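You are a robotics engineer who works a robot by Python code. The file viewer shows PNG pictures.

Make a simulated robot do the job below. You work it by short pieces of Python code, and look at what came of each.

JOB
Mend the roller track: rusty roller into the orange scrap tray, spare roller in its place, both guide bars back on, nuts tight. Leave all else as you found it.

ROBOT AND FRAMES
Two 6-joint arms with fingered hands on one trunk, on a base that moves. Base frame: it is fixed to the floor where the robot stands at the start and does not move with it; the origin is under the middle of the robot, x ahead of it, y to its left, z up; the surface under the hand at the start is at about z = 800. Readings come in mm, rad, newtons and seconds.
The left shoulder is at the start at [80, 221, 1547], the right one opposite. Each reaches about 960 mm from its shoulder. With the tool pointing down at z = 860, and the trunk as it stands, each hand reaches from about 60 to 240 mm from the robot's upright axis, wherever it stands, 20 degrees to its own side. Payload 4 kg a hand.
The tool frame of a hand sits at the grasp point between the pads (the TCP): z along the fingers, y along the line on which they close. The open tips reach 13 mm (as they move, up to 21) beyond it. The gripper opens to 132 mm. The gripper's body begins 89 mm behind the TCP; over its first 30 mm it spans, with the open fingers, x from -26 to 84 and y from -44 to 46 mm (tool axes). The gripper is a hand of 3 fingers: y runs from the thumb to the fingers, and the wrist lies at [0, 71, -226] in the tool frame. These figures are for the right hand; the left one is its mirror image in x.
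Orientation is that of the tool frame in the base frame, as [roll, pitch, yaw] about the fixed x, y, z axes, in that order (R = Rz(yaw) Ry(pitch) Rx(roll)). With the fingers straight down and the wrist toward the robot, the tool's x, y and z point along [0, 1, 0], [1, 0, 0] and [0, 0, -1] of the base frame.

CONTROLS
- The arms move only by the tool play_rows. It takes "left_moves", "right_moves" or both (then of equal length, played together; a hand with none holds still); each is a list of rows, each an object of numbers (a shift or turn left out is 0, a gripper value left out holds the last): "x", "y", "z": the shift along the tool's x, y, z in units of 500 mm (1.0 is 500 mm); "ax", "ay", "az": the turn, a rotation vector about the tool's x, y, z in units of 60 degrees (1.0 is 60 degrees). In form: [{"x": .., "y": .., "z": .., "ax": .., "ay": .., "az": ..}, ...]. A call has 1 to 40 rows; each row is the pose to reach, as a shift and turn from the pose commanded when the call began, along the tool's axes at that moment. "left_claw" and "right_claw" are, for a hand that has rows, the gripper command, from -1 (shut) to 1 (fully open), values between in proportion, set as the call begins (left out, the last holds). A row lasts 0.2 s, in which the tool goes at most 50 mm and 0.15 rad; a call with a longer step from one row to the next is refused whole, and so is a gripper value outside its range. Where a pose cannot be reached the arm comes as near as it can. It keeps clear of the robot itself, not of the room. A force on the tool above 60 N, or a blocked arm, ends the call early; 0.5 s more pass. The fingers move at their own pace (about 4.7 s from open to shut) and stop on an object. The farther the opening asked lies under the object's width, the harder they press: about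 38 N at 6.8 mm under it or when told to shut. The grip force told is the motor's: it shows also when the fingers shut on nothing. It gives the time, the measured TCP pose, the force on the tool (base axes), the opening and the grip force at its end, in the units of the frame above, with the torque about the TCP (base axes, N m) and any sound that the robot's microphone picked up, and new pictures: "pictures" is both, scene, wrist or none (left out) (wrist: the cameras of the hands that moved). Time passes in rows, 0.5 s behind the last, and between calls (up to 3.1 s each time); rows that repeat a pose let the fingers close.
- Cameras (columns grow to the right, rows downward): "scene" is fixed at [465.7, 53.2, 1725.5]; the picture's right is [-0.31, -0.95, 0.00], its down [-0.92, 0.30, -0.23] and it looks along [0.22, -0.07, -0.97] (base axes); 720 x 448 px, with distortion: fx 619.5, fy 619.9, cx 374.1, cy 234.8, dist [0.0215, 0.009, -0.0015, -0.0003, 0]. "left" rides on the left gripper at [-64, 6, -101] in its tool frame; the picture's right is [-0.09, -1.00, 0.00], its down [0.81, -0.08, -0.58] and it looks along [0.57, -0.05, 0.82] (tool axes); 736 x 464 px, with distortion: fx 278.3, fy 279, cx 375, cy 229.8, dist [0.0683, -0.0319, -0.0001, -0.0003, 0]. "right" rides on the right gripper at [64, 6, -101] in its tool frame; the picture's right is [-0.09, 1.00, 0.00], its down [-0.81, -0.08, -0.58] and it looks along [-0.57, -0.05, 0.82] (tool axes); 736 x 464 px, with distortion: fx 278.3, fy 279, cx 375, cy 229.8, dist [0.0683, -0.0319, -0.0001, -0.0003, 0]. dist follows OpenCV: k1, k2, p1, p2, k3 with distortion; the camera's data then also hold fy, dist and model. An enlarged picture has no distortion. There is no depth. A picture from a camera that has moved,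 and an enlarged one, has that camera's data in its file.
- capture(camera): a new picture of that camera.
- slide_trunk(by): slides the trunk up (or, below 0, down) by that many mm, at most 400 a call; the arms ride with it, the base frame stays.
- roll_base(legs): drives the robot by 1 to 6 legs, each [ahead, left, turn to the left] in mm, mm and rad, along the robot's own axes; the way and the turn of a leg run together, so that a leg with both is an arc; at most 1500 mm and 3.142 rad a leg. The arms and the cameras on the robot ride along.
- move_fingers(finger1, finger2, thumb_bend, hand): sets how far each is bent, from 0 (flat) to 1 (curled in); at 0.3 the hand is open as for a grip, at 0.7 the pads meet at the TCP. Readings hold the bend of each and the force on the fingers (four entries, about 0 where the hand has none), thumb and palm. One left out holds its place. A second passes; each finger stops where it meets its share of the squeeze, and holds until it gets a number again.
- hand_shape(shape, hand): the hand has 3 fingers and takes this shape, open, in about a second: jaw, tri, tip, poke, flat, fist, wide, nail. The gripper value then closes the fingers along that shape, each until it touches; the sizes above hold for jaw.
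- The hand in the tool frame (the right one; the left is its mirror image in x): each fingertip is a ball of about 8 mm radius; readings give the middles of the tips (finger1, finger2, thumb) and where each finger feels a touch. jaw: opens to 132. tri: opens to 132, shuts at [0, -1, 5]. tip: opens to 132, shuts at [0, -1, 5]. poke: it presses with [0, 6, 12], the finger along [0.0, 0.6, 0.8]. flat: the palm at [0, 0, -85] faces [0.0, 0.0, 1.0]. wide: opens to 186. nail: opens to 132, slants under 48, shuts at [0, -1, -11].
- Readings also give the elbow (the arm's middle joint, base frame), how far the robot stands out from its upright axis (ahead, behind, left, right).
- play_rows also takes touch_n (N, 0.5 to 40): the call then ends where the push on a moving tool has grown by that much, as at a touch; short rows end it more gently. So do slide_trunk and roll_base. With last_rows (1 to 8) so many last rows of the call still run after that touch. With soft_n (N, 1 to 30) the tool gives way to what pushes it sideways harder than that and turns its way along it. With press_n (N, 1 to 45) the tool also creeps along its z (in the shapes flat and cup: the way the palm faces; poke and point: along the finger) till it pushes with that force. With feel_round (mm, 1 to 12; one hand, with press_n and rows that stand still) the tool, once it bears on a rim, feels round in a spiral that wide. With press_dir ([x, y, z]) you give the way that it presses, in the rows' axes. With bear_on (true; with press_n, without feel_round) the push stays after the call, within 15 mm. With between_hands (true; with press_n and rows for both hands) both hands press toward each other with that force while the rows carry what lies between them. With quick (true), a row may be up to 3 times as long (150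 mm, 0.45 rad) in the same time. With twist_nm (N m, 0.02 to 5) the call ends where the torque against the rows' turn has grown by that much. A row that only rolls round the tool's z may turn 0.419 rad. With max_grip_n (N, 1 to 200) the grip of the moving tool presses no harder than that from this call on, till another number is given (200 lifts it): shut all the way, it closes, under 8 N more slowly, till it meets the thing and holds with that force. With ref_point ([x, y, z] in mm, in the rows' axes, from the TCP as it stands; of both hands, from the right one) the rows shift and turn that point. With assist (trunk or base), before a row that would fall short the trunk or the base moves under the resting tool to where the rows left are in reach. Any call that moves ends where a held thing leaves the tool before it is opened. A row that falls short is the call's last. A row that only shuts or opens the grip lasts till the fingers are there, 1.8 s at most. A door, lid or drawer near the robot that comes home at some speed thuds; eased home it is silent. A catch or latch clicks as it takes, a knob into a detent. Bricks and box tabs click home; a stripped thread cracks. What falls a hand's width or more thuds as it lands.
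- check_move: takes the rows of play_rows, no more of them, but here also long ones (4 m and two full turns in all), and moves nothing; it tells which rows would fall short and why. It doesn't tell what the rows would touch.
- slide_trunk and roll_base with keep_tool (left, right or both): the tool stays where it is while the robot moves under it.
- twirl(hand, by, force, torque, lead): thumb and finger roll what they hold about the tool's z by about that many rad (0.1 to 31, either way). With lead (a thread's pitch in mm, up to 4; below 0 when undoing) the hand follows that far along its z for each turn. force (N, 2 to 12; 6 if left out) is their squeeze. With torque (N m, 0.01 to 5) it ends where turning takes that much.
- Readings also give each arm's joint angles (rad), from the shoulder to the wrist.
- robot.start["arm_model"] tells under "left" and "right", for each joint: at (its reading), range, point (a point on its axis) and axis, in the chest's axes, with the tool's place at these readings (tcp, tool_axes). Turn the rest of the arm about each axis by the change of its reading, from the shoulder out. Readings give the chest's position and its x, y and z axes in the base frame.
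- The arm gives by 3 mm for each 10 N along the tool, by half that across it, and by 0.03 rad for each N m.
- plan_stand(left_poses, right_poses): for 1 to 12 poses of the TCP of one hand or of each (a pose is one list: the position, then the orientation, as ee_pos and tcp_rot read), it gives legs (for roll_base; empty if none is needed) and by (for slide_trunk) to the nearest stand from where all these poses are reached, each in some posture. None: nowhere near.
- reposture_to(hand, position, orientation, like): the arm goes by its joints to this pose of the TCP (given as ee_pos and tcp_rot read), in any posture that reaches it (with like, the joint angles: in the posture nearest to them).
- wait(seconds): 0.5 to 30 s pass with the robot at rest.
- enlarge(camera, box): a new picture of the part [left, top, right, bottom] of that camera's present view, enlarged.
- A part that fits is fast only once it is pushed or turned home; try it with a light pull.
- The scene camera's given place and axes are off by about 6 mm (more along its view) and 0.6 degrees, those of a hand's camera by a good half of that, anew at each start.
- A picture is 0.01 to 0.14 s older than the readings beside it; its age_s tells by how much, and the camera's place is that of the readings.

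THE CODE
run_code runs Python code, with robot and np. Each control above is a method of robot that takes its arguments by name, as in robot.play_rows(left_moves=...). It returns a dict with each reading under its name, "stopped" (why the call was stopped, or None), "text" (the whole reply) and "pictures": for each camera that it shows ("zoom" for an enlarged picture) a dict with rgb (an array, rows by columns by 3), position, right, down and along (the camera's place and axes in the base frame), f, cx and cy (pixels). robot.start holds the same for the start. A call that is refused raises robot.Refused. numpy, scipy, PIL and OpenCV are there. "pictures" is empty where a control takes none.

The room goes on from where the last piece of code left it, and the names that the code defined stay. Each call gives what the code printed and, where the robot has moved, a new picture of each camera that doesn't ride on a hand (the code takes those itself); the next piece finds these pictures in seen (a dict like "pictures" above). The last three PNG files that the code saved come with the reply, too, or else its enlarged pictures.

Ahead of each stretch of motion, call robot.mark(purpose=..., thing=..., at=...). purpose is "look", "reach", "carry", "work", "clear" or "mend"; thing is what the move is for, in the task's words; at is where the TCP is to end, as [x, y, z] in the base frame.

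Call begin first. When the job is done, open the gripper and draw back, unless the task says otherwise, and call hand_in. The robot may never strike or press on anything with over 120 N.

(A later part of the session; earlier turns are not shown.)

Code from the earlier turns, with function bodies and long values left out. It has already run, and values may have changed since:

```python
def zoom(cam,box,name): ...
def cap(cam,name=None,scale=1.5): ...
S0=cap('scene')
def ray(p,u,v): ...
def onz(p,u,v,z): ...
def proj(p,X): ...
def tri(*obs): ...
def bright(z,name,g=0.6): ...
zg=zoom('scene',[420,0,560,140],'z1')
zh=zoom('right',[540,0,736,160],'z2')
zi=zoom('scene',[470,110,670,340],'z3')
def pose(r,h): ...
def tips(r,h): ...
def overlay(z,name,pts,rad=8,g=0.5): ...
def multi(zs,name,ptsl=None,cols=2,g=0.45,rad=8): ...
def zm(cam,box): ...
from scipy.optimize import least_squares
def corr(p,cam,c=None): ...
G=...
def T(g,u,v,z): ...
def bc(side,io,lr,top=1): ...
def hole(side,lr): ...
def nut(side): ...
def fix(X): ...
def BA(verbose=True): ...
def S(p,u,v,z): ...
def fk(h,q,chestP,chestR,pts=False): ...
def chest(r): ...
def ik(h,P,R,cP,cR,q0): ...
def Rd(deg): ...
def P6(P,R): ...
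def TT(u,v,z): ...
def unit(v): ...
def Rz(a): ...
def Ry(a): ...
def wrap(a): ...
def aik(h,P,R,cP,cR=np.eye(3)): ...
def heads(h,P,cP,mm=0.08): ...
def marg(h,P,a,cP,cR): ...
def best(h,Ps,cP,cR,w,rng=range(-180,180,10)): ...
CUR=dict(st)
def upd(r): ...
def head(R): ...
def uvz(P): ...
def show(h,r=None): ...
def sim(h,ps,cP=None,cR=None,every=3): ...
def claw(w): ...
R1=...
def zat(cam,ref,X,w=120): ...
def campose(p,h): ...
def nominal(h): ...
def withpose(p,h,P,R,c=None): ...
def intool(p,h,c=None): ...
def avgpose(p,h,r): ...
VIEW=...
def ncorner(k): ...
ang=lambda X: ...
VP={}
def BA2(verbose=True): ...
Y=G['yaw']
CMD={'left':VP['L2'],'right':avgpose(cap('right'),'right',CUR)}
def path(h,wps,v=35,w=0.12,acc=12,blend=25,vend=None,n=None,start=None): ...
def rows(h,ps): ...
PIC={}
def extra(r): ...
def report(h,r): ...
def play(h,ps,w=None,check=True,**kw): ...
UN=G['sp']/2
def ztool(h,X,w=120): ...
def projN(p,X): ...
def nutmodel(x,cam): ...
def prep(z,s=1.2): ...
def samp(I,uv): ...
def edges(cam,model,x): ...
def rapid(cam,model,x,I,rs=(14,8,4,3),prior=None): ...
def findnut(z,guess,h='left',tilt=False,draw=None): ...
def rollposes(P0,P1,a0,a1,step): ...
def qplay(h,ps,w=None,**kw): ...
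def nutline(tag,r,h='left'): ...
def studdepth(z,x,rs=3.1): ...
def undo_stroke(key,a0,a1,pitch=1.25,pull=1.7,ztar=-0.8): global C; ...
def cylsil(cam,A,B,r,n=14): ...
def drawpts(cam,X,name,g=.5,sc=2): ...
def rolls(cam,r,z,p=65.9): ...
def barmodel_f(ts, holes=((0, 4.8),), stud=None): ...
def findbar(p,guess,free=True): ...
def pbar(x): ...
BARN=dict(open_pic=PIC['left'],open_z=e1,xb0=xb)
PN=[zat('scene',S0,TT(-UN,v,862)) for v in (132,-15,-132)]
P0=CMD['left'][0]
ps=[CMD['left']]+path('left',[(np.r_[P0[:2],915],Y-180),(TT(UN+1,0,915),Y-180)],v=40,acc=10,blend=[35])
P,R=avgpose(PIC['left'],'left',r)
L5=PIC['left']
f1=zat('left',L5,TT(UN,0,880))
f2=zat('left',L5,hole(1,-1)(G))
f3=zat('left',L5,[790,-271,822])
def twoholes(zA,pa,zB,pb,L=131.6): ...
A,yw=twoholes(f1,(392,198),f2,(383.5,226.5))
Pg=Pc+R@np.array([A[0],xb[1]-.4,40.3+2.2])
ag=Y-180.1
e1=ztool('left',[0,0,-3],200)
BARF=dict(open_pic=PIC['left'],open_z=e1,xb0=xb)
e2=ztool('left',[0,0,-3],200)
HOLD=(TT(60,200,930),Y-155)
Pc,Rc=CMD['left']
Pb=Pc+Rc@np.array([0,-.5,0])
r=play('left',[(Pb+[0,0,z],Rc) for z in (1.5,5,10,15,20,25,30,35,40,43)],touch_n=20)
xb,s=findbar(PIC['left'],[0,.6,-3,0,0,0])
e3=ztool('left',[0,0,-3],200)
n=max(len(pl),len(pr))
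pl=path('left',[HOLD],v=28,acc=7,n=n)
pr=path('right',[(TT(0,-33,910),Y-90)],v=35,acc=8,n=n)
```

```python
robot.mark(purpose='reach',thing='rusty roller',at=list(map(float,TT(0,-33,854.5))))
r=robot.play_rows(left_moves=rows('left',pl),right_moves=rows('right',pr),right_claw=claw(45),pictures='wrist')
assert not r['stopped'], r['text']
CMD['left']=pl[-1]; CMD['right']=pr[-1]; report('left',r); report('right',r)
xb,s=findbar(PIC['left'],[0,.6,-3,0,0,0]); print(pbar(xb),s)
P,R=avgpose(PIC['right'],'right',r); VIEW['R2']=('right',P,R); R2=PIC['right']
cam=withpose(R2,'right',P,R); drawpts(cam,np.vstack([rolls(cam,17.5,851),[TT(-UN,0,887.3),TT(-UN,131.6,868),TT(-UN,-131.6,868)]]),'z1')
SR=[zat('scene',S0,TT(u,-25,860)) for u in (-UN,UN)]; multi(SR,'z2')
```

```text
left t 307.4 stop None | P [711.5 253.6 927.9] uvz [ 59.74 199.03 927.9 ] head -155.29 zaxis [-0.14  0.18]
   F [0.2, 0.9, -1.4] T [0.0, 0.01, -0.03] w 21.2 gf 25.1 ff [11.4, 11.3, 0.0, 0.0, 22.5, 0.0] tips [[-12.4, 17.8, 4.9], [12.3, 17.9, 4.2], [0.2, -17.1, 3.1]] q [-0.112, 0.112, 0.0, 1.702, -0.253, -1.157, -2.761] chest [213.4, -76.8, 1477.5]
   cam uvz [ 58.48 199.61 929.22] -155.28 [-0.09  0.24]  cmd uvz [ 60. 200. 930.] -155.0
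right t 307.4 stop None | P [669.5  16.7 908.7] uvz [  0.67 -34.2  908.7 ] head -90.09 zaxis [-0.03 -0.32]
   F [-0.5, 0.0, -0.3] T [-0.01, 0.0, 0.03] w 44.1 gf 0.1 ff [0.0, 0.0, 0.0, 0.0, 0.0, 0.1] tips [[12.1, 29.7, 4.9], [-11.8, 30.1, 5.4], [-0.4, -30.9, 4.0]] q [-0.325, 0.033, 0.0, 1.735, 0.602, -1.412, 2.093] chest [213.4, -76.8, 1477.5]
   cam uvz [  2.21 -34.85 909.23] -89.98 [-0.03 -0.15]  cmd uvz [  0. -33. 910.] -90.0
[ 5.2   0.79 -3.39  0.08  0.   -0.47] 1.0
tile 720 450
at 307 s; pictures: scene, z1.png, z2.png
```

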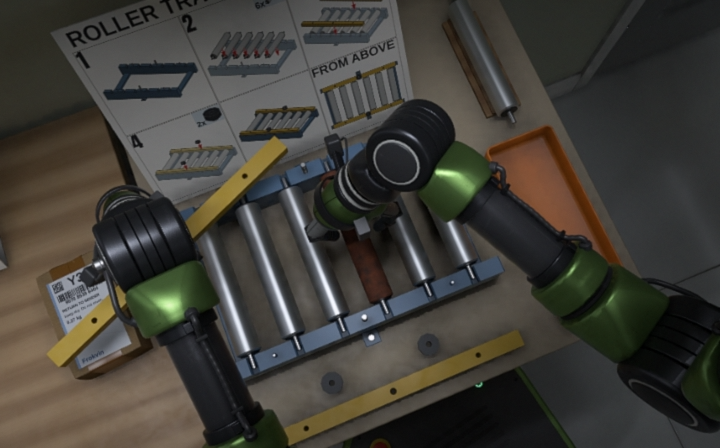

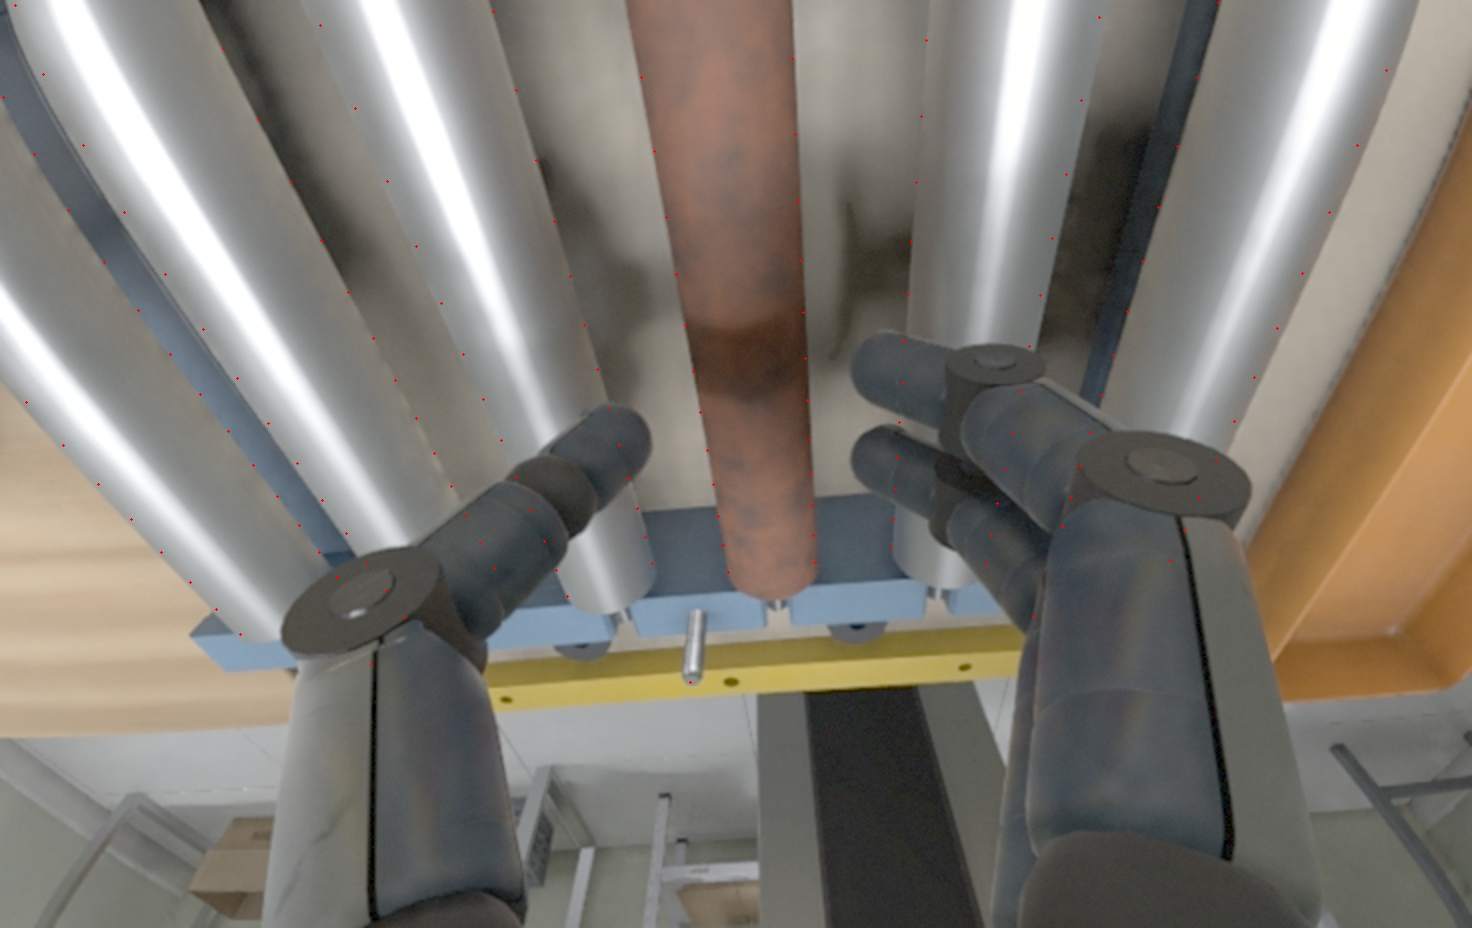

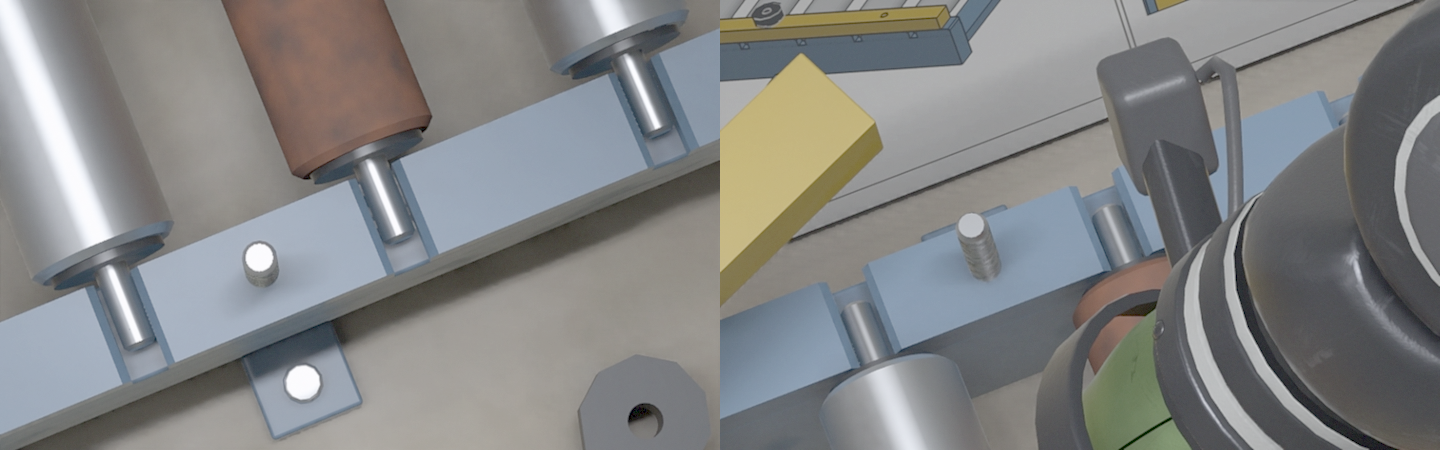

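```python
CMD['right']=(P,CMD['right'][1]); Pg=TT(0,-33.1,854.5)
r=play('right',path('right',[(Pg+[0,0,30],Y-90),(Pg,Y-90)],v=18,acc=8,vend=5,blend=10))
ROL=dict(open_pic=PIC['right'],cmd=CMD['right'],open_cur=dict(CUR))
if np.linalg.norm(r['right_wrist_force'])<6:
    r=play('right',[CMD['right']],w=20,max_grip_n=22); print(r.get('right_touch'))
ROL.update(pic=PIC['right'],cur=dict(CUR),z=ztool('right',[-105,0,0],160),sc=[zat('scene',S0,TT(u,-25,860)) for u in (-UN,UN)])
bright(PIC['right'],'z1'); multi(ROL['sc']+[ROL['z']],'z2')
```

```text
right t 309.1 stop None | P [668.2  17.9 853. ] uvz [ -0.54 -32.91 853.  ] head -90.09 zaxis [-0.03 -0.32]
   F [-0.4, 0.3, 0.4] T [-0.01, 0.0, 0.0] w 44.1 gf 0.1 ff [0.1, 0.1, 0.0, 0.0, 0.0, 0.0] tips [[12.1, 29.7, 4.9], [-11.8, 30.1, 5.4], [-0.4, -30.9, 4.0]] q [-0.33, 0.031, 0.0, 1.58, 0.621, -1.279, 2.005] chest [213.5, -76.8, 1477.5]
   cam uvz [ -0.19 -32.67 854.1 ] -90.02 [-0.   -0.11]  cmd uvz [ -0.  -33.1 854.5] -90.0
right t 311.1 stop None | P [668.6  18.8 854.8] uvz [ -0.07 -32.04 854.8 ] head -90.09 zaxis [-0.03 -0.32]
   F [0.2, -0.2, -0.5] T [-0.01, 0.0, 0.01] w 33.3 gf 21.8 ff [10.3, 10.5, 0.0, 0.0, 20.8, 0.1] tips [[12.3, 24.3, 4.1], [-11.2, 23.8, 5.0], [0.8, -21.4, 2.9]] q [-0.33, 0.031, 0.0, 1.581, 0.621, -1.279, 2.007] chest [213.7, -76.7, 1477.5]
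   >> left_mean force: [0.14, 0.01, -1.58]
   >> right_mean force: [-0.11, 0.1, 0.03]
   cam uvz [ -1.01 -31.83 855.65] -90.05 [-0.05 -0.03]  cmd uvz [ -0.  -33.1 854.5] -90.0
[[12.4, 18.9, 4.1], [-12.1, 19.1, 4.7], [-0.2, -17.4, 1.4]]
tile 736 461
at 311 s; pictures: scene, z1.png, z2.png
```

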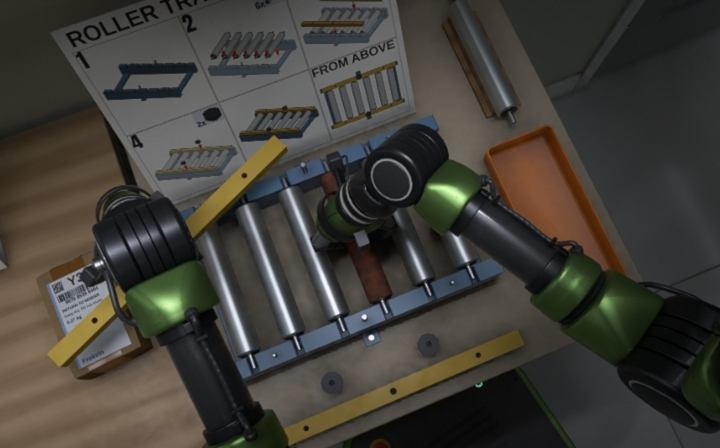

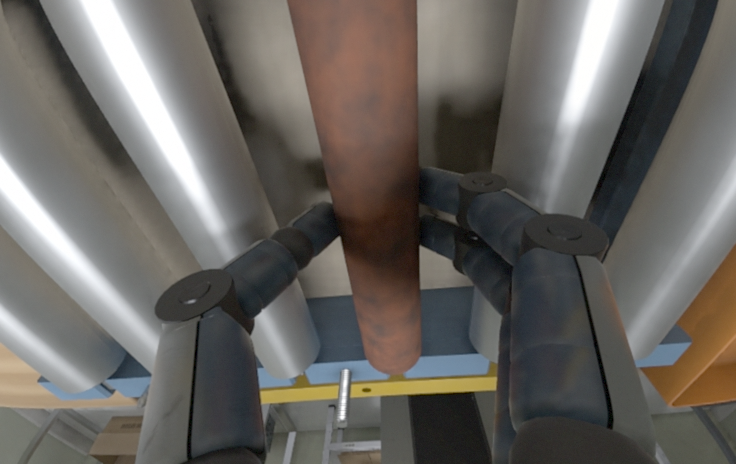

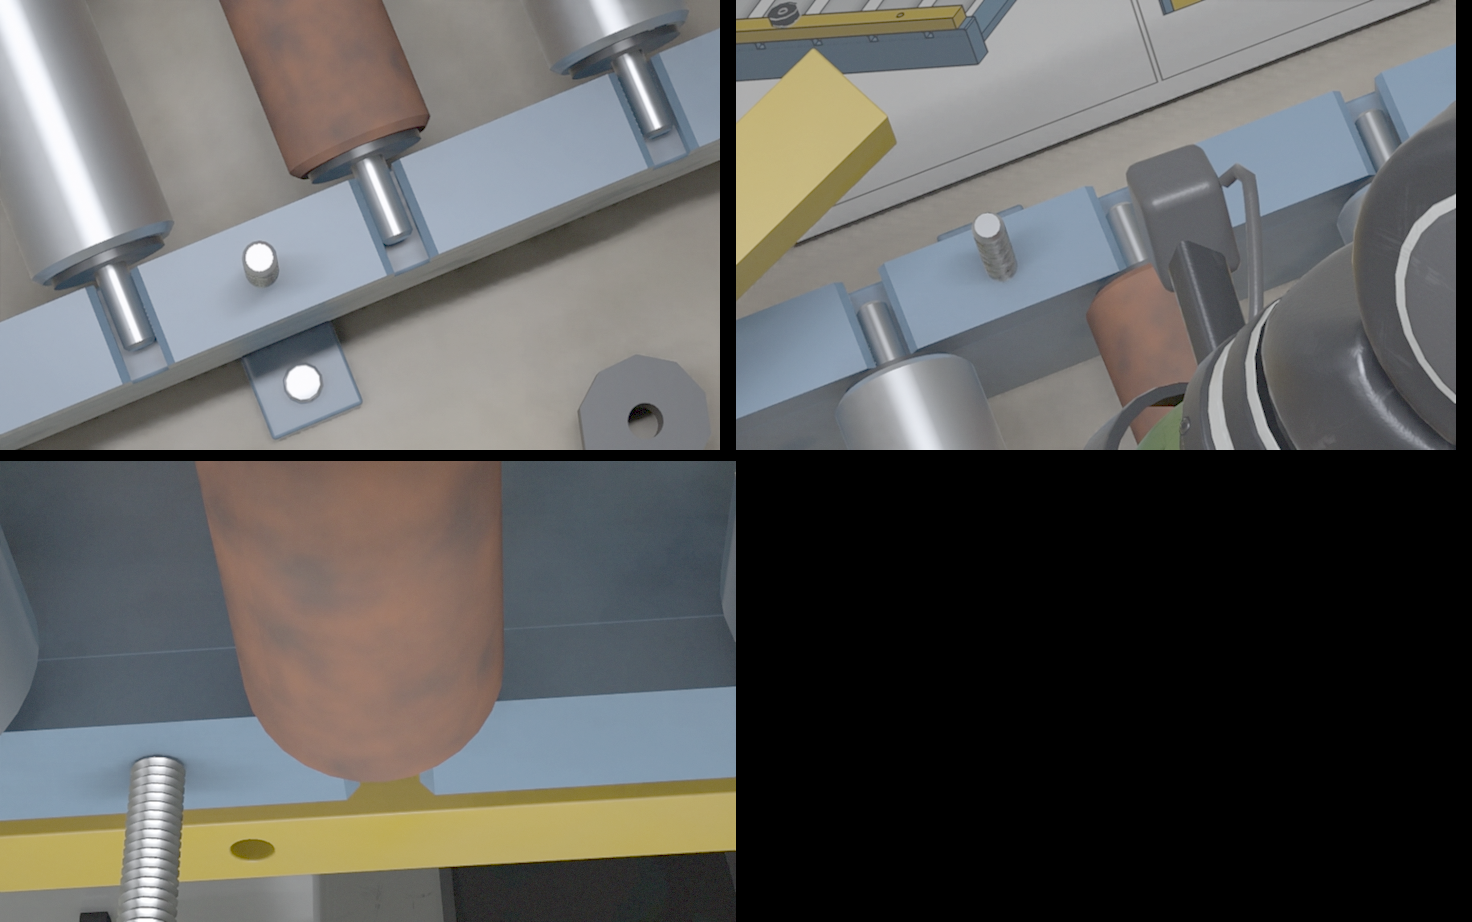

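```python
robot.mark(purpose='carry',thing='rusty roller',at=[599.,-275.,825.])
Pc,Rc=CMD['right']
r=play('right',[(Pc+[0,0,z],Rc) for z in (2,7,14,23,33,42,48)]); print(r.get('right_touch'))
ROL.update(up_pic=PIC['right'],up_cur=dict(CUR),up_cmd=CMD['right'],up_z=ztool('right',[-105,0,15],160),up_sc=[zat('scene',S0,TT(u,-25,860)) for u in (-UN,UN)])
multi(ROL['up_sc']+[ROL['up_z'],PIC['right']],'z2')
for z in (832,835,838): print('tray',z,[S(zi,u,v,z) for u,v in ((203,77),(332,28),(500,368),(366,424))], [onz(withpose(R1,'right',*VP['R1']),u,v,z) for u,v in ((232,14),(378,341),(482,324))])
```

```text
right t 313.6 stop None | P [668.1  20.  903.5] uvz [ -0.48 -30.8  903.5 ] head -90.09 zaxis [-0.03 -0.32]
   F [0.7, -0.1, -2.7] T [0.0, 0.01, -0.01] w 33.2 gf 22.1 ff [10.4, 9.8, 0.1, 0.0, 20.1, 0.0] tips [[12.3, 24.3, 4.1], [-11.2, 23.8, 5.0], [0.3, -22.8, 2.1]] q [-0.332, 0.031, 0.0, 1.723, 0.602, -1.395, 2.091] chest [213.7, -76.7, 1477.5]
   cam uvz [ -0.59 -31.6  902.05] -89.99 [-0.05 -0.19]  cmd uvz [ -0.  -33.1 902.5] -90.0
[[10.6, 19.3, 3.9], [-12.1, 19.3, 4.1], [-0.4, -16.9, 2.4]]
tile 736 464
tray 832 [array([ 740.39, -212.01,  832.  ]), array([ 747.23, -322.44,  832.  ]), array([ 459.75, -339.68,  832.  ]), array([ 452.28, -230.94,  832.  ])] [array([ 743.23, -209.  ,  832.  ]), array([ 445.4, -227.8,  832. ]), array([ 453.36, -341.02,  832.  ])]
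tray 835 [array([ 739.46, -211.12,  835.  ]), array([ 746.27, -321.18,  835.  ]), array([ 459.76, -338.37,  835.  ]), array([ 452.31, -229.98,  835.  ])] [array([ 742.88, -210.14,  835.  ]), array([ 449.8 , -228.64,  835.  ]), array([ 457.64, -340.06,  835.  ])]
tray 838 [array([ 738.52, -210.23,  838.  ]), array([ 745.32, -319.92,  838.  ]), array([ 459.77, -337.05,  838.  ]), array([ 452.35, -229.03,  838.  ])] [array([ 742.54, -211.28,  838.  ]), array([ 454.21, -229.48,  838.  ]), array([ 461.92, -339.09,  838.  ])]
at 314 s; pictures: scene, z2.png
```

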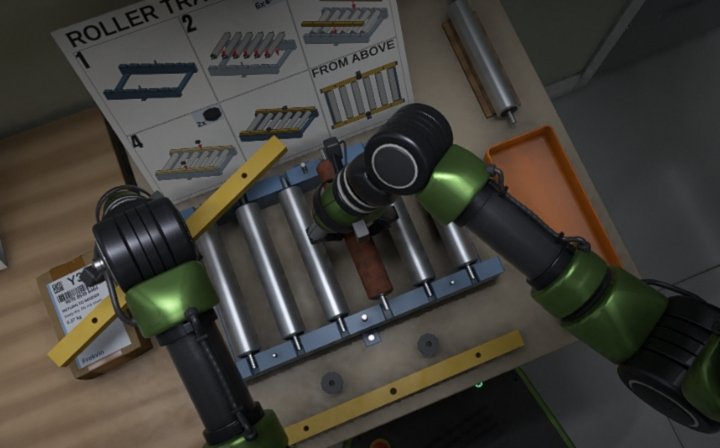

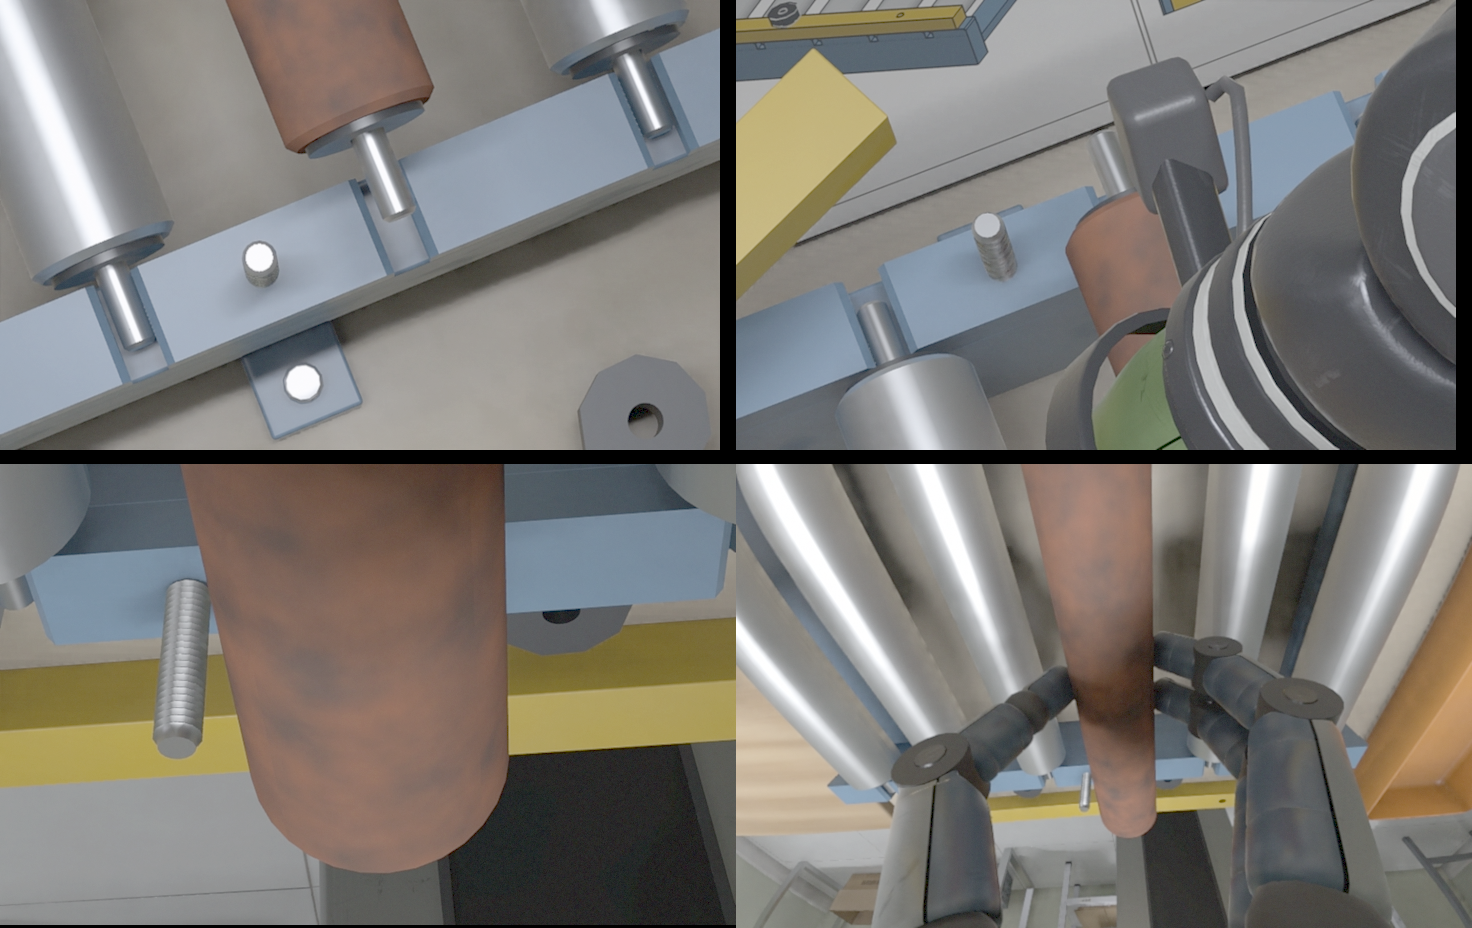

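```python
at=3.8-90
ps=path('right',[(np.array([599.5,-275,900]),at),(np.array([599.5,-275,832]),at)],v=35,acc=8,blend=50)
sim('right',ps)
r=play('right',ps)
if np.linalg.norm(np.array(r['right_wrist_force'])-[0,0,-2.5])<3:
    r=play('right',[(np.array([599.5,-275,z]),Rd(at)) for z in np.arange(830,817,-2)],touch_n=4)
bright(PIC['right'],'z1')
```

```text
0 [ -1.68 -38.43 902.45] -90 (array([-0.31,  0.03,  0.  ,  1.72,  0.61, -1.4 ,  2.07]), 0.61, 195)
3 [ -21.09 -100.12  901.92] -90 (array([-0.18, -0.09,  0.  ,  1.84,  0.65, -1.48,  1.98]), 0.53, 226)
6 [ -52.55 -200.09  901.05] -90 (array([ 0.09, -0.23,  0.  ,  1.98,  0.7 , -1.64,  1.76]), 0.37, 262)
9 [ -83.73 -299.18  894.38] -90 (array([ 0.45, -0.29,  0.  ,  2.01,  0.71, -1.85,  1.46]), 0.16, 271)
12 [ -90.3  -320.05  837.59] -90 (array([ 0.53, -0.29,  0.  ,  1.84,  0.67, -1.77,  1.29]), 0.24, 225)
13 [ -90.3  -320.05  832.  ] -90 (array([ 0.53, -0.28,  0.  ,  1.82,  0.67, -1.76,  1.28]), 0.25, 220)
right t 317.1 stop None | P [ 597.9 -273.1  830.5] uvz [ -91.76 -318.04  830.5 ] head -90.55 zaxis [-0.12  0.03]
   F [-0.3, -0.7, -2.1] T [0.0, -0.02, 0.03] w 31.8 gf 22.3 ff [9.4, 10.0, 0.0, 0.0, 19.1, 0.0] tips [[11.6, 22.8, 3.7], [-12.1, 23.1, 4.3], [-0.5, -24.3, 3.3]] q [0.539, -0.295, 0.0, 1.829, 0.663, -1.759, 1.279] chest [214.4, -78.3, 1478.8]
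   cam uvz [ -90.45 -319.1   832.18] -90.57 [0.01 0.03]  cmd uvz [ -90.3  -320.05  832.  ] -90.36
right t 318.8 stop stopped in row 6 (right hand): the force on the tool changed by as much as was asked; the commanded pose now lies on the row's line, as far along as the tool got | P [ 600.1 -275.1  824.4] uvz [ -89.71 -320.19  824.4 ] head -90.55 zaxis [-0.12  0.03]
   F [0.7, -0.2, -3.5] T [0.02, -0.01, 0.0] w 31.9 gf 21.9 ff [9.6, 11.3, 0.0, 0.0, 20.5, 0.0] tips [[11.2, 22.8, 4.8], [-12.1, 23.1, 4.3], [0.1, -23.3, 4.3]] q [0.541, -0.291, 0.0, 1.806, 0.661, -1.745, 1.267] chest [214.7, -78.4, 1478.7]
   >> stopped in row 6 (right hand): the force on the tool changed by as much as was asked; the commanded pose now lies on the row's line, as far along as the tool got
   cam uvz [ -90.63 -320.01  826.61] -90.48 [-0.1  -0.04]  cmd uvz [ -90.17 -320.1   825.51] -90.52
at 319 s; pictures: scene, z1.png
```

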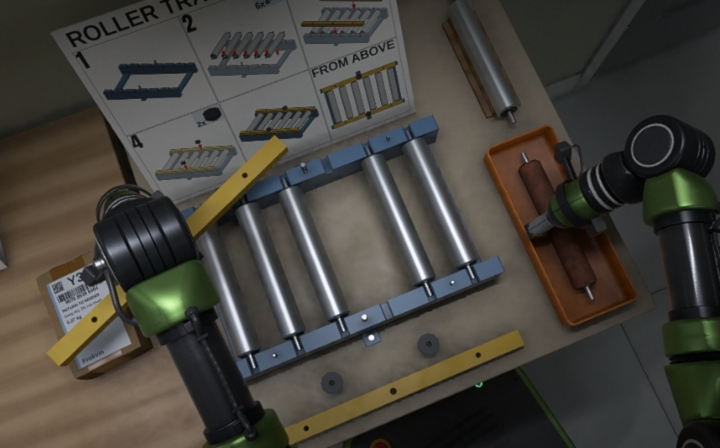

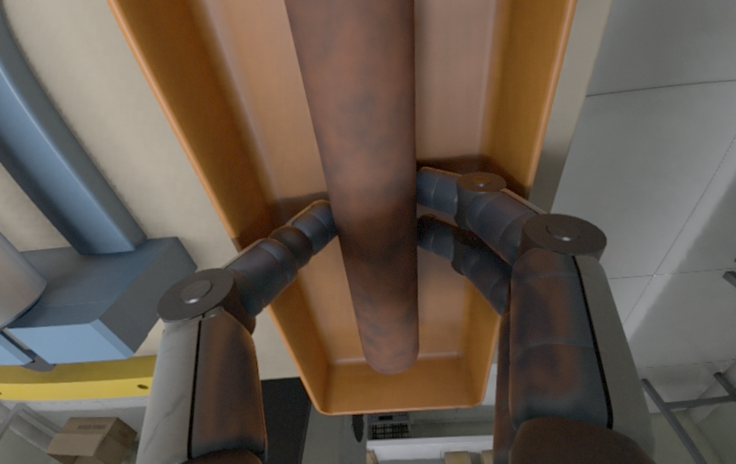

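```python
print('rusty tips',uvz(S(SR[0],401,239,851)),uvz(S(SR[1],387,210,851)))
tipS,e=tri((corr(zg,'scene'),438,395),(withpose(zh,'right',*VP['R0']),217,305),(withpose(f3,'left',*VIEW['L5'][1:]),273,246)); print(tipS,e)
sp1=zm('scene',[460,70,560,132]); sp2=zm('scene',[425,0,525,62])
def spmodel(x,cam,t0=-95,t1=95):
    d=np.array([np.cos(x[3]),np.sin(x[3]),0]); return cylsil(cam,x[:3]+t0*d,x[:3]+t1*d,17.5,n=20)
cam=corr(zg,'scene'); x0=np.array([tipS[0]+122.5,tipS[1]+7,tipS[2],.06])
xs,s=rapid(cam,spmodel,x0,prep(zg),rs=(10,6,4,3),prior=lambda x:np.r_[(x[0]-x0[0])*10,(x[2]-x0[2])*10]); print(xs[:3],np.degrees(xs[3]),s)
d=np.array([np.cos(xs[3]),np.sin(xs[3]),0])
drawpts(cam,np.vstack([spmodel(xs,cam)[0],xs[:3]-122.5*d,xs[:3]-102.5*d]),'z1')
multi([sp1,sp2],'z2')
```

```text
rusty tips [-121.47  -32.9   851.  ] [121.56 -33.1  851.  ]
[ 769.16 -270.39  826.43] [0.14, 0.61, 0.72]
[ 891.66 -263.58  826.43] 6.010378004474285 0.5860632263219563
tile 720 450
at 319 s; pictures: z1.png, z2.png
```

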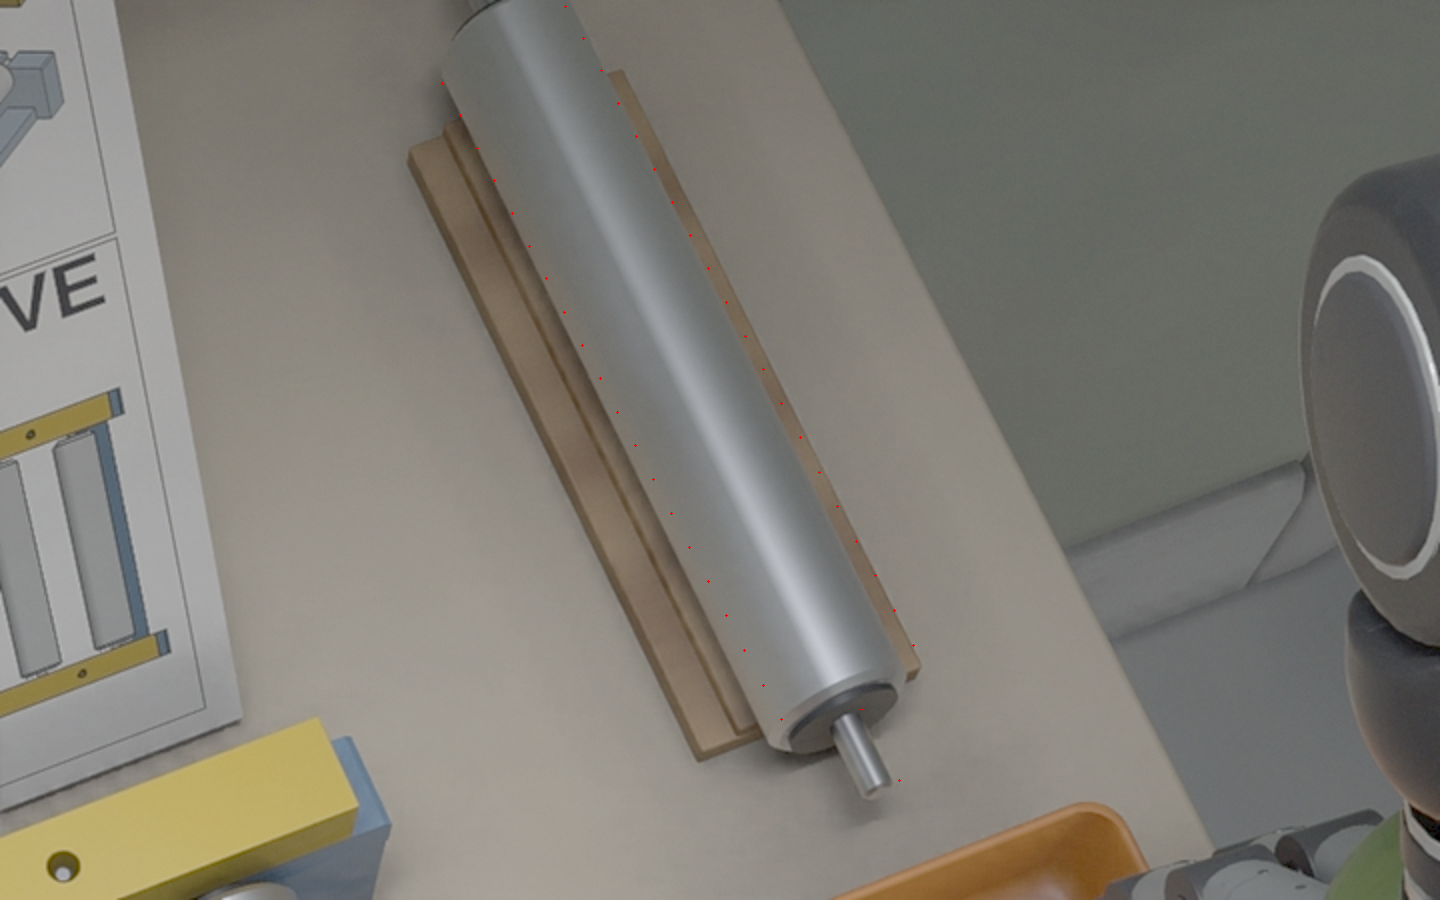

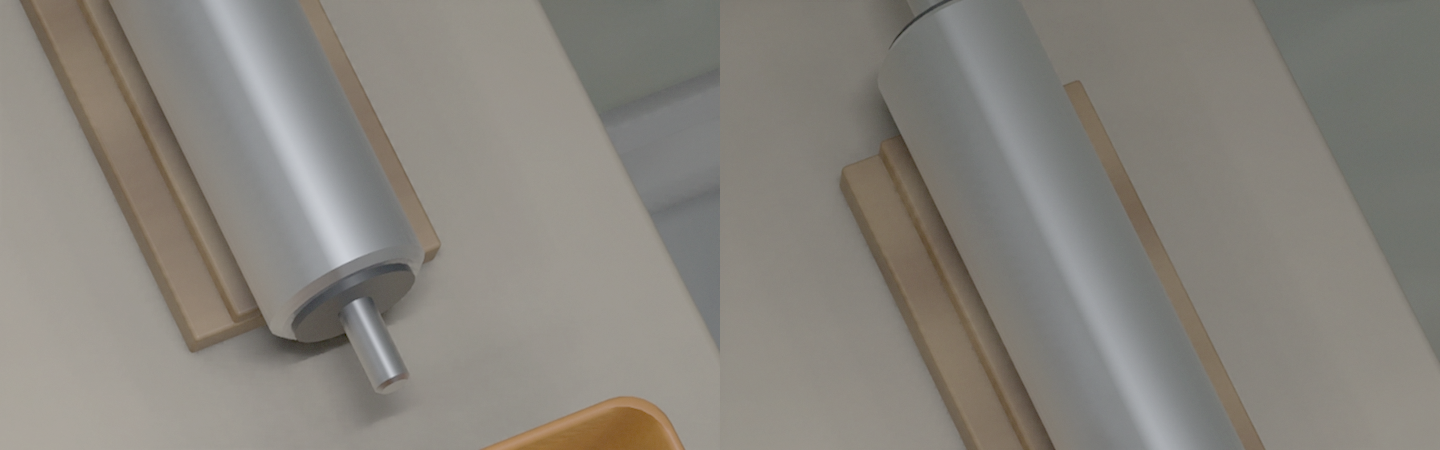

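```python
def fitcyl(obs,x0,extra=None):
    def res(x):
        d=np.array([np.cos(x[3]),np.sin(x[3]),0]); o=[]
        for cam,u,v in obs:
            c,w=ray(cam,u,v); n=unit(np.cross(w,d)); o.append(abs((x[:3]-c)@n)-17.5)
        return np.r_[o,extra(x)]
    s=least_squares(res,x0); return s.x,s.fun
c1_,c2_=corr(sp1,'scene'),corr(sp2,'scene')
SPO=[(c1_,272,330),(c1_,112,0),(c1_,424,252),(c1_,300,0),(c2_,158,85),(c2_,330,449),(c2_,302,0),(c2_,523,449)]
xs,f=fitcyl(SPO,x0,lambda x:(x[:3]-121.5*np.array([np.cos(x[3]),np.sin(x[3]),0])-tipS)); print(xs[:3],np.degrees(xs[3]),f)
asp=np.degrees(xs[3])-90
P0=CMD['right'][0]; Pab=xs[:3]+[0,0,48]
ps=[CMD['right']]+path('right',[(np.r_[P0[:2],875],asp),(Pab,asp)],v=40,acc=10,blend=22)
sim('right',ps)
robot.mark(purpose='reach',thing='spare roller',at=list(map(float,xs[:3]+[0,0,3.5])))
r=play('right',ps,w=47)
P,R=avgpose(PIC['right'],'right',r); VIEW['R3']=('right',P,R); R3=PIC['right']
cam=withpose(R3,'right',P,R); d=np.array([np.cos(xs[3]),np.sin(xs[3]),0])
def ring(c,d,r,n=24):
    e1=unit(np.cross(d,[0,0,1])); e2=np.cross(d,e1); a=np.linspace(0,2*np.pi,n,endpoint=False); return c+r*(np.outer(np.cos(a),e1)+np.outer(np.sin(a),e2))
drawpts(cam,np.vstack([spmodel(xs,cam)[0],xs[:3]-121.5*d,ring(xs[:3]-98*d,d,17.5)]),'z1')
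```

```text
[ 890.36 -261.79  826.58] 4.141511719301777 [ 0.08 -0.21  0.37  0.75  0.37  1.54  0.77  0.09  0.01 -0.17  0.14]
0 [ -90.17 -320.1   825.51] -91 (array([ 0.53, -0.28,  0.  ,  1.8 ,  0.67, -1.74,  1.28]), 0.27, 214)
3 [ -80.55 -320.36  872.43] -90 (array([ 0.52, -0.27,  0.  ,  1.92,  0.69, -1.85,  1.37]), 0.16, 248)
6 [  34.71 -323.48  874.82] -90 (array([ 0.43,  0.03,  0.  ,  1.64,  0.7 , -1.8 ,  1.45]), 0.21, 176)
9 [ 150.34 -326.61  874.65] -90 (array([ 0.38,  0.35,  0.  ,  1.22,  0.69, -1.69,  1.42]), 0.32, 89)
12 [ 200.75 -327.97  874.58] -90 (array([ 0.37,  0.52,  0.  ,  0.95,  0.69, -1.61,  1.37]), 0.4, 49)
right t 323.0 stop None | P [ 890.8 -262.9  872.4] uvz [ 201.11 -329.11  872.4 ] head -90.09 zaxis [-0.    0.02]
   F [-0.1, 0.1, -0.3] T [0.01, -0.01, -0.03] w 46.6 gf 0.0 ff [0.0, 0.1, 0.0, 0.0, 0.1, 0.1] tips [[12.1, 31.2, 5.9], [-12.3, 31.4, 5.4], [-0.4, -32.6, 4.2]] q [0.372, 0.504, 0.0, 0.977, 0.686, -1.62, 1.372] chest [214.8, -77.2, 1478.7]
   cam uvz [ 201.01 -328.59  873.31] -89.98 [-0.1 -0. ]  cmd uvz [ 200.75 -327.97  874.58] -90.02
at 323 s; pictures: scene, z1.png
```

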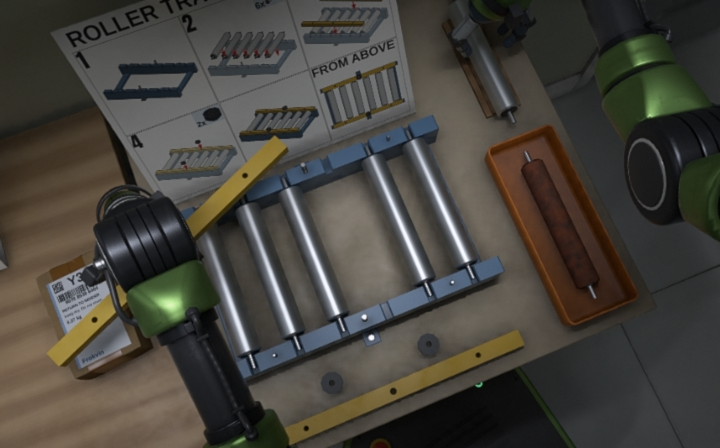

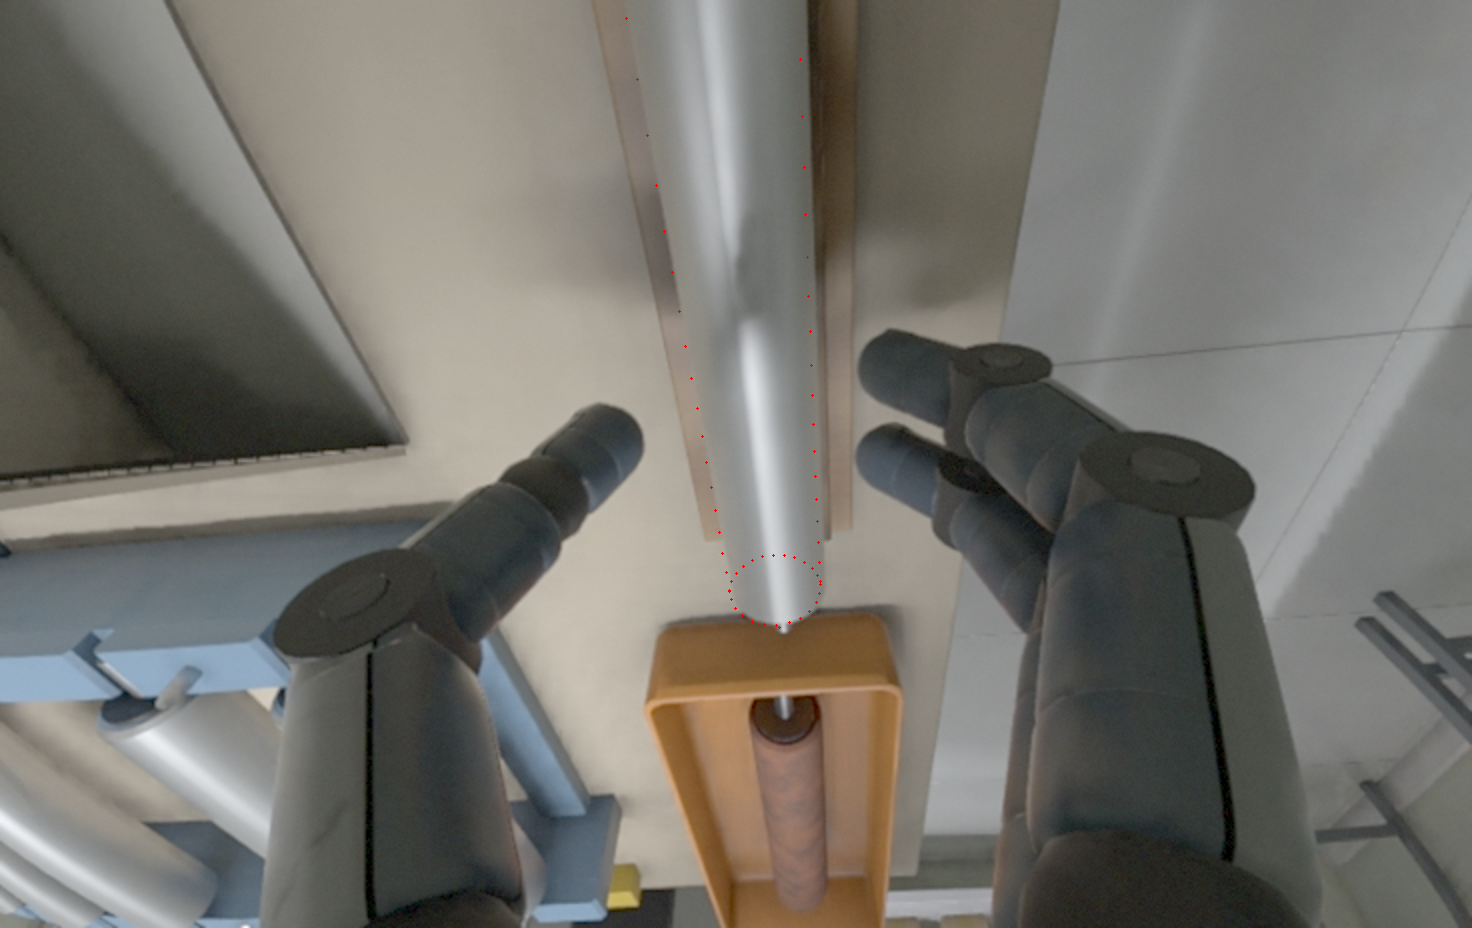

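```python
CMD['right']=(P,CMD['right'][1]); Pg=xs[:3]+[0,-.3,3.0]
r=play('right',path('right',[(Pg,asp)],v=16,acc=8,vend=5))
if np.linalg.norm(r['right_wrist_force'])<5:
    r=play('right',[CMD['right']],w=20,max_grip_n=22); print(r.get('right_touch'))
SPA=dict(pic=PIC['right'],z=ztool('right',[-105,0,0],160))
multi([ROL['pic'],SPA['pic'],ROL['z'],SPA['z']],'z1',g=.6)
```

```text
right t 325.2 stop None | P [ 889.2 -261.2  830.1] uvz [ 199.64 -327.3   830.1 ] head -90.09 zaxis [-0.    0.02]
   F [0.6, 0.9, 0.0] T [0.01, 0.0, -0.01] w 46.6 gf 0.1 ff [0.0, 0.0, 0.0, 0.0, 0.0, 0.0] tips [[12.1, 31.2, 5.9], [-12.3, 31.4, 5.4], [-0.4, -32.6, 4.2]] q [0.37, 0.55, 0.0, 0.777, 0.688, -1.496, 1.274] chest [215.0, -77.2, 1478.7]
   cam uvz [ 199.64 -326.87  830.31] -90.1 [-0.1  -0.07]  cmd uvz [ 200.73 -328.27  829.58] -90.02
right t 326.9 stop None | P [ 890.2 -260.9  830. ] uvz [ 200.66 -327.07  830.  ] head -90.09 zaxis [-0.    0.02]
   F [-0.3, -2.0, 1.5] T [0.0, -0.02, 0.01] w 33.5 gf 22.1 ff [10.1, 10.7, 0.0, 0.1, 19.2, 0.1] tips [[12.2, 23.3, 4.4], [-12.1, 24.4, 4.6], [0.1, -22.6, 1.5]] q [0.37, 0.55, 0.0, 0.775, 0.686, -1.496, 1.272] chest [215.2, -77.5, 1478.7]
   >> left_mean force: [-0.06, 0.12, -1.64]
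   >> right_mean force: [0.09, -1.34, 0.11]
   cam uvz [ 199.95 -327.26  830.81] -90.06 [-0.18  0.03]  cmd uvz [ 200.73 -328.27  829.58] -90.02
[[11.9, 18.4, 4.5], [-11.7, 18.7, 4.7], [0.8, -15.4, 3.5]]
tile 736 464
at 327 s; pictures: scene, z1.png
```

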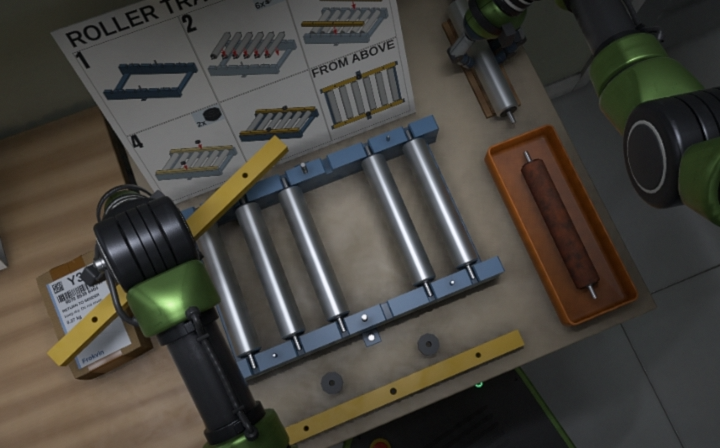

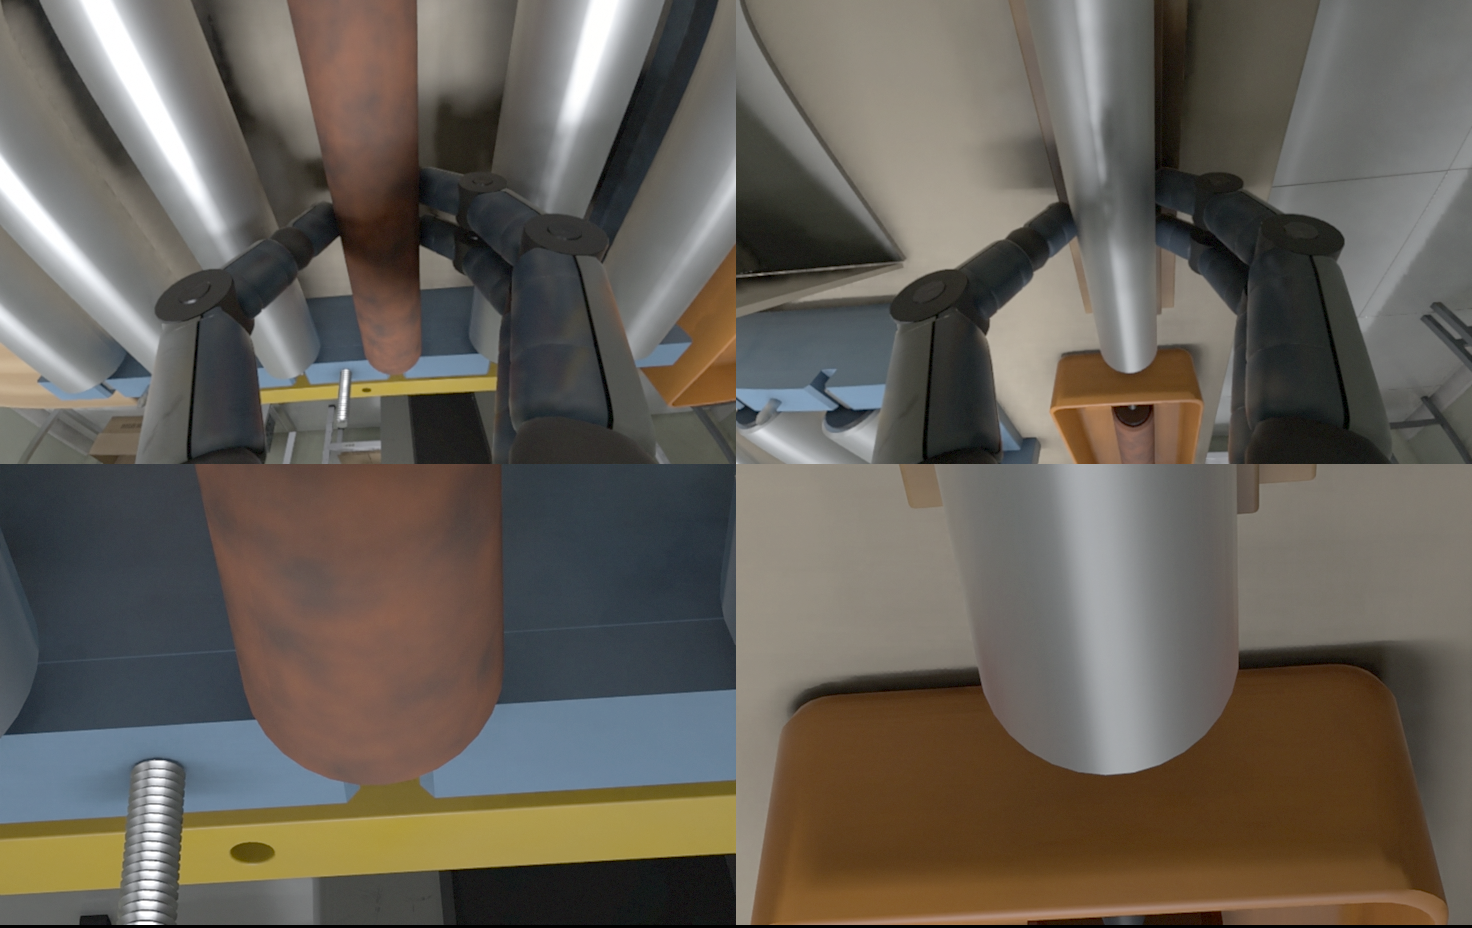

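```python
P0=CMD['right'][0]
ps=path('right',[(np.r_[P0[:2],903],Y-90),(TT(20,-285,905),Y-90),(ROL['up_cmd'][0],Y-90)],v=35,acc=7,blend=[35,90])
sim('right',ps,every=2)
robot.mark(purpose='carry',thing='spare roller',at=list(map(float,TT(0,-33,855))))
r=play('right',ps)
SPA.update(up_pic=PIC['right'],up_z=ztool('right',[-105,0,15],160),up_sc=[zat('scene',S0,TT(u,-25,860)) for u in (-UN,UN)])
multi([ROL['up_sc'][0],SPA['up_sc'][0],ROL['up_sc'][1],SPA['up_sc'][1],ROL['up_z'],SPA['up_z']],'z1',g=.6)
```

```text
0 [ 200.73 -328.27  834.21] -90 (array([ 0.37,  0.57,  0.  ,  0.74,  0.69, -1.49,  1.27]), 0.52, 25)
2 [ 200.73 -328.27  863.33] -90 (array([ 0.37,  0.53,  0.  ,  0.9 ,  0.69, -1.58,  1.34]), 0.43, 43)
4 [ 172.55 -321.53  902.99] -90 (array([ 0.36,  0.41,  0.  ,  1.22,  0.7 , -1.72,  1.46]), 0.29, 89)
6 [ 108.21 -306.12  904.02] -90 (array([ 0.36,  0.21,  0.  ,  1.5 ,  0.71, -1.78,  1.53]), 0.22, 143)
8 [  49.46 -277.24  904.51] -90 (array([ 0.31,  0.04,  0.  ,  1.71,  0.72, -1.79,  1.59]), 0.22, 192)
10 [  16.92 -220.83  904.34] -90 (array([ 0.17, -0.05,  0.  ,  1.81,  0.71, -1.7 ,  1.71]), 0.31, 218)
12 [   9.69 -155.13  903.71] -90 (array([-0.01, -0.05,  0.  ,  1.81,  0.68, -1.59,  1.84]), 0.42, 218)
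14 [  4.61 -91.15 903.08] -90 (array([-0.18, -0.02,  0.  ,  1.77,  0.65, -1.48,  1.97]), 0.53, 207)
16 [  1.26 -48.93 902.66] -90 (array([-0.29,  0.02,  0.  ,  1.73,  0.62, -1.41,  2.05]), 0.59, 197)
18 [ -0.  -33.1 902.5] -90 (array([-0.33,  0.04,  0.  ,  1.71,  0.61, -1.39,  2.08]), 0.62, 192)
right t 331.9 stop None | P [667.1  19.5 902.3] uvz [ -1.52 -31.23 902.3 ] head -90.09 zaxis [-0.    0.02]
   F [-0.5, -0.3, -2.3] T [0.01, 0.0, 0.06] w 32.0 gf 21.6 ff [9.1, 9.7, 0.0, 0.0, 18.7, 0.0] tips [[11.2, 23.7, 5.0], [-12.5, 23.5, 4.7], [-0.5, -24.1, 2.7]] q [-0.335, 0.028, 0.0, 1.723, 0.602, -1.393, 2.093] chest [212.9, -75.7, 1478.6]
   cam uvz [ -1.53 -29.89 903.29] -90.03 [-0.08 -0.14]  cmd uvz [ -0.  -33.1 902.5] -90.0
tile 736 461
at 332 s; pictures: scene, z1.png
```

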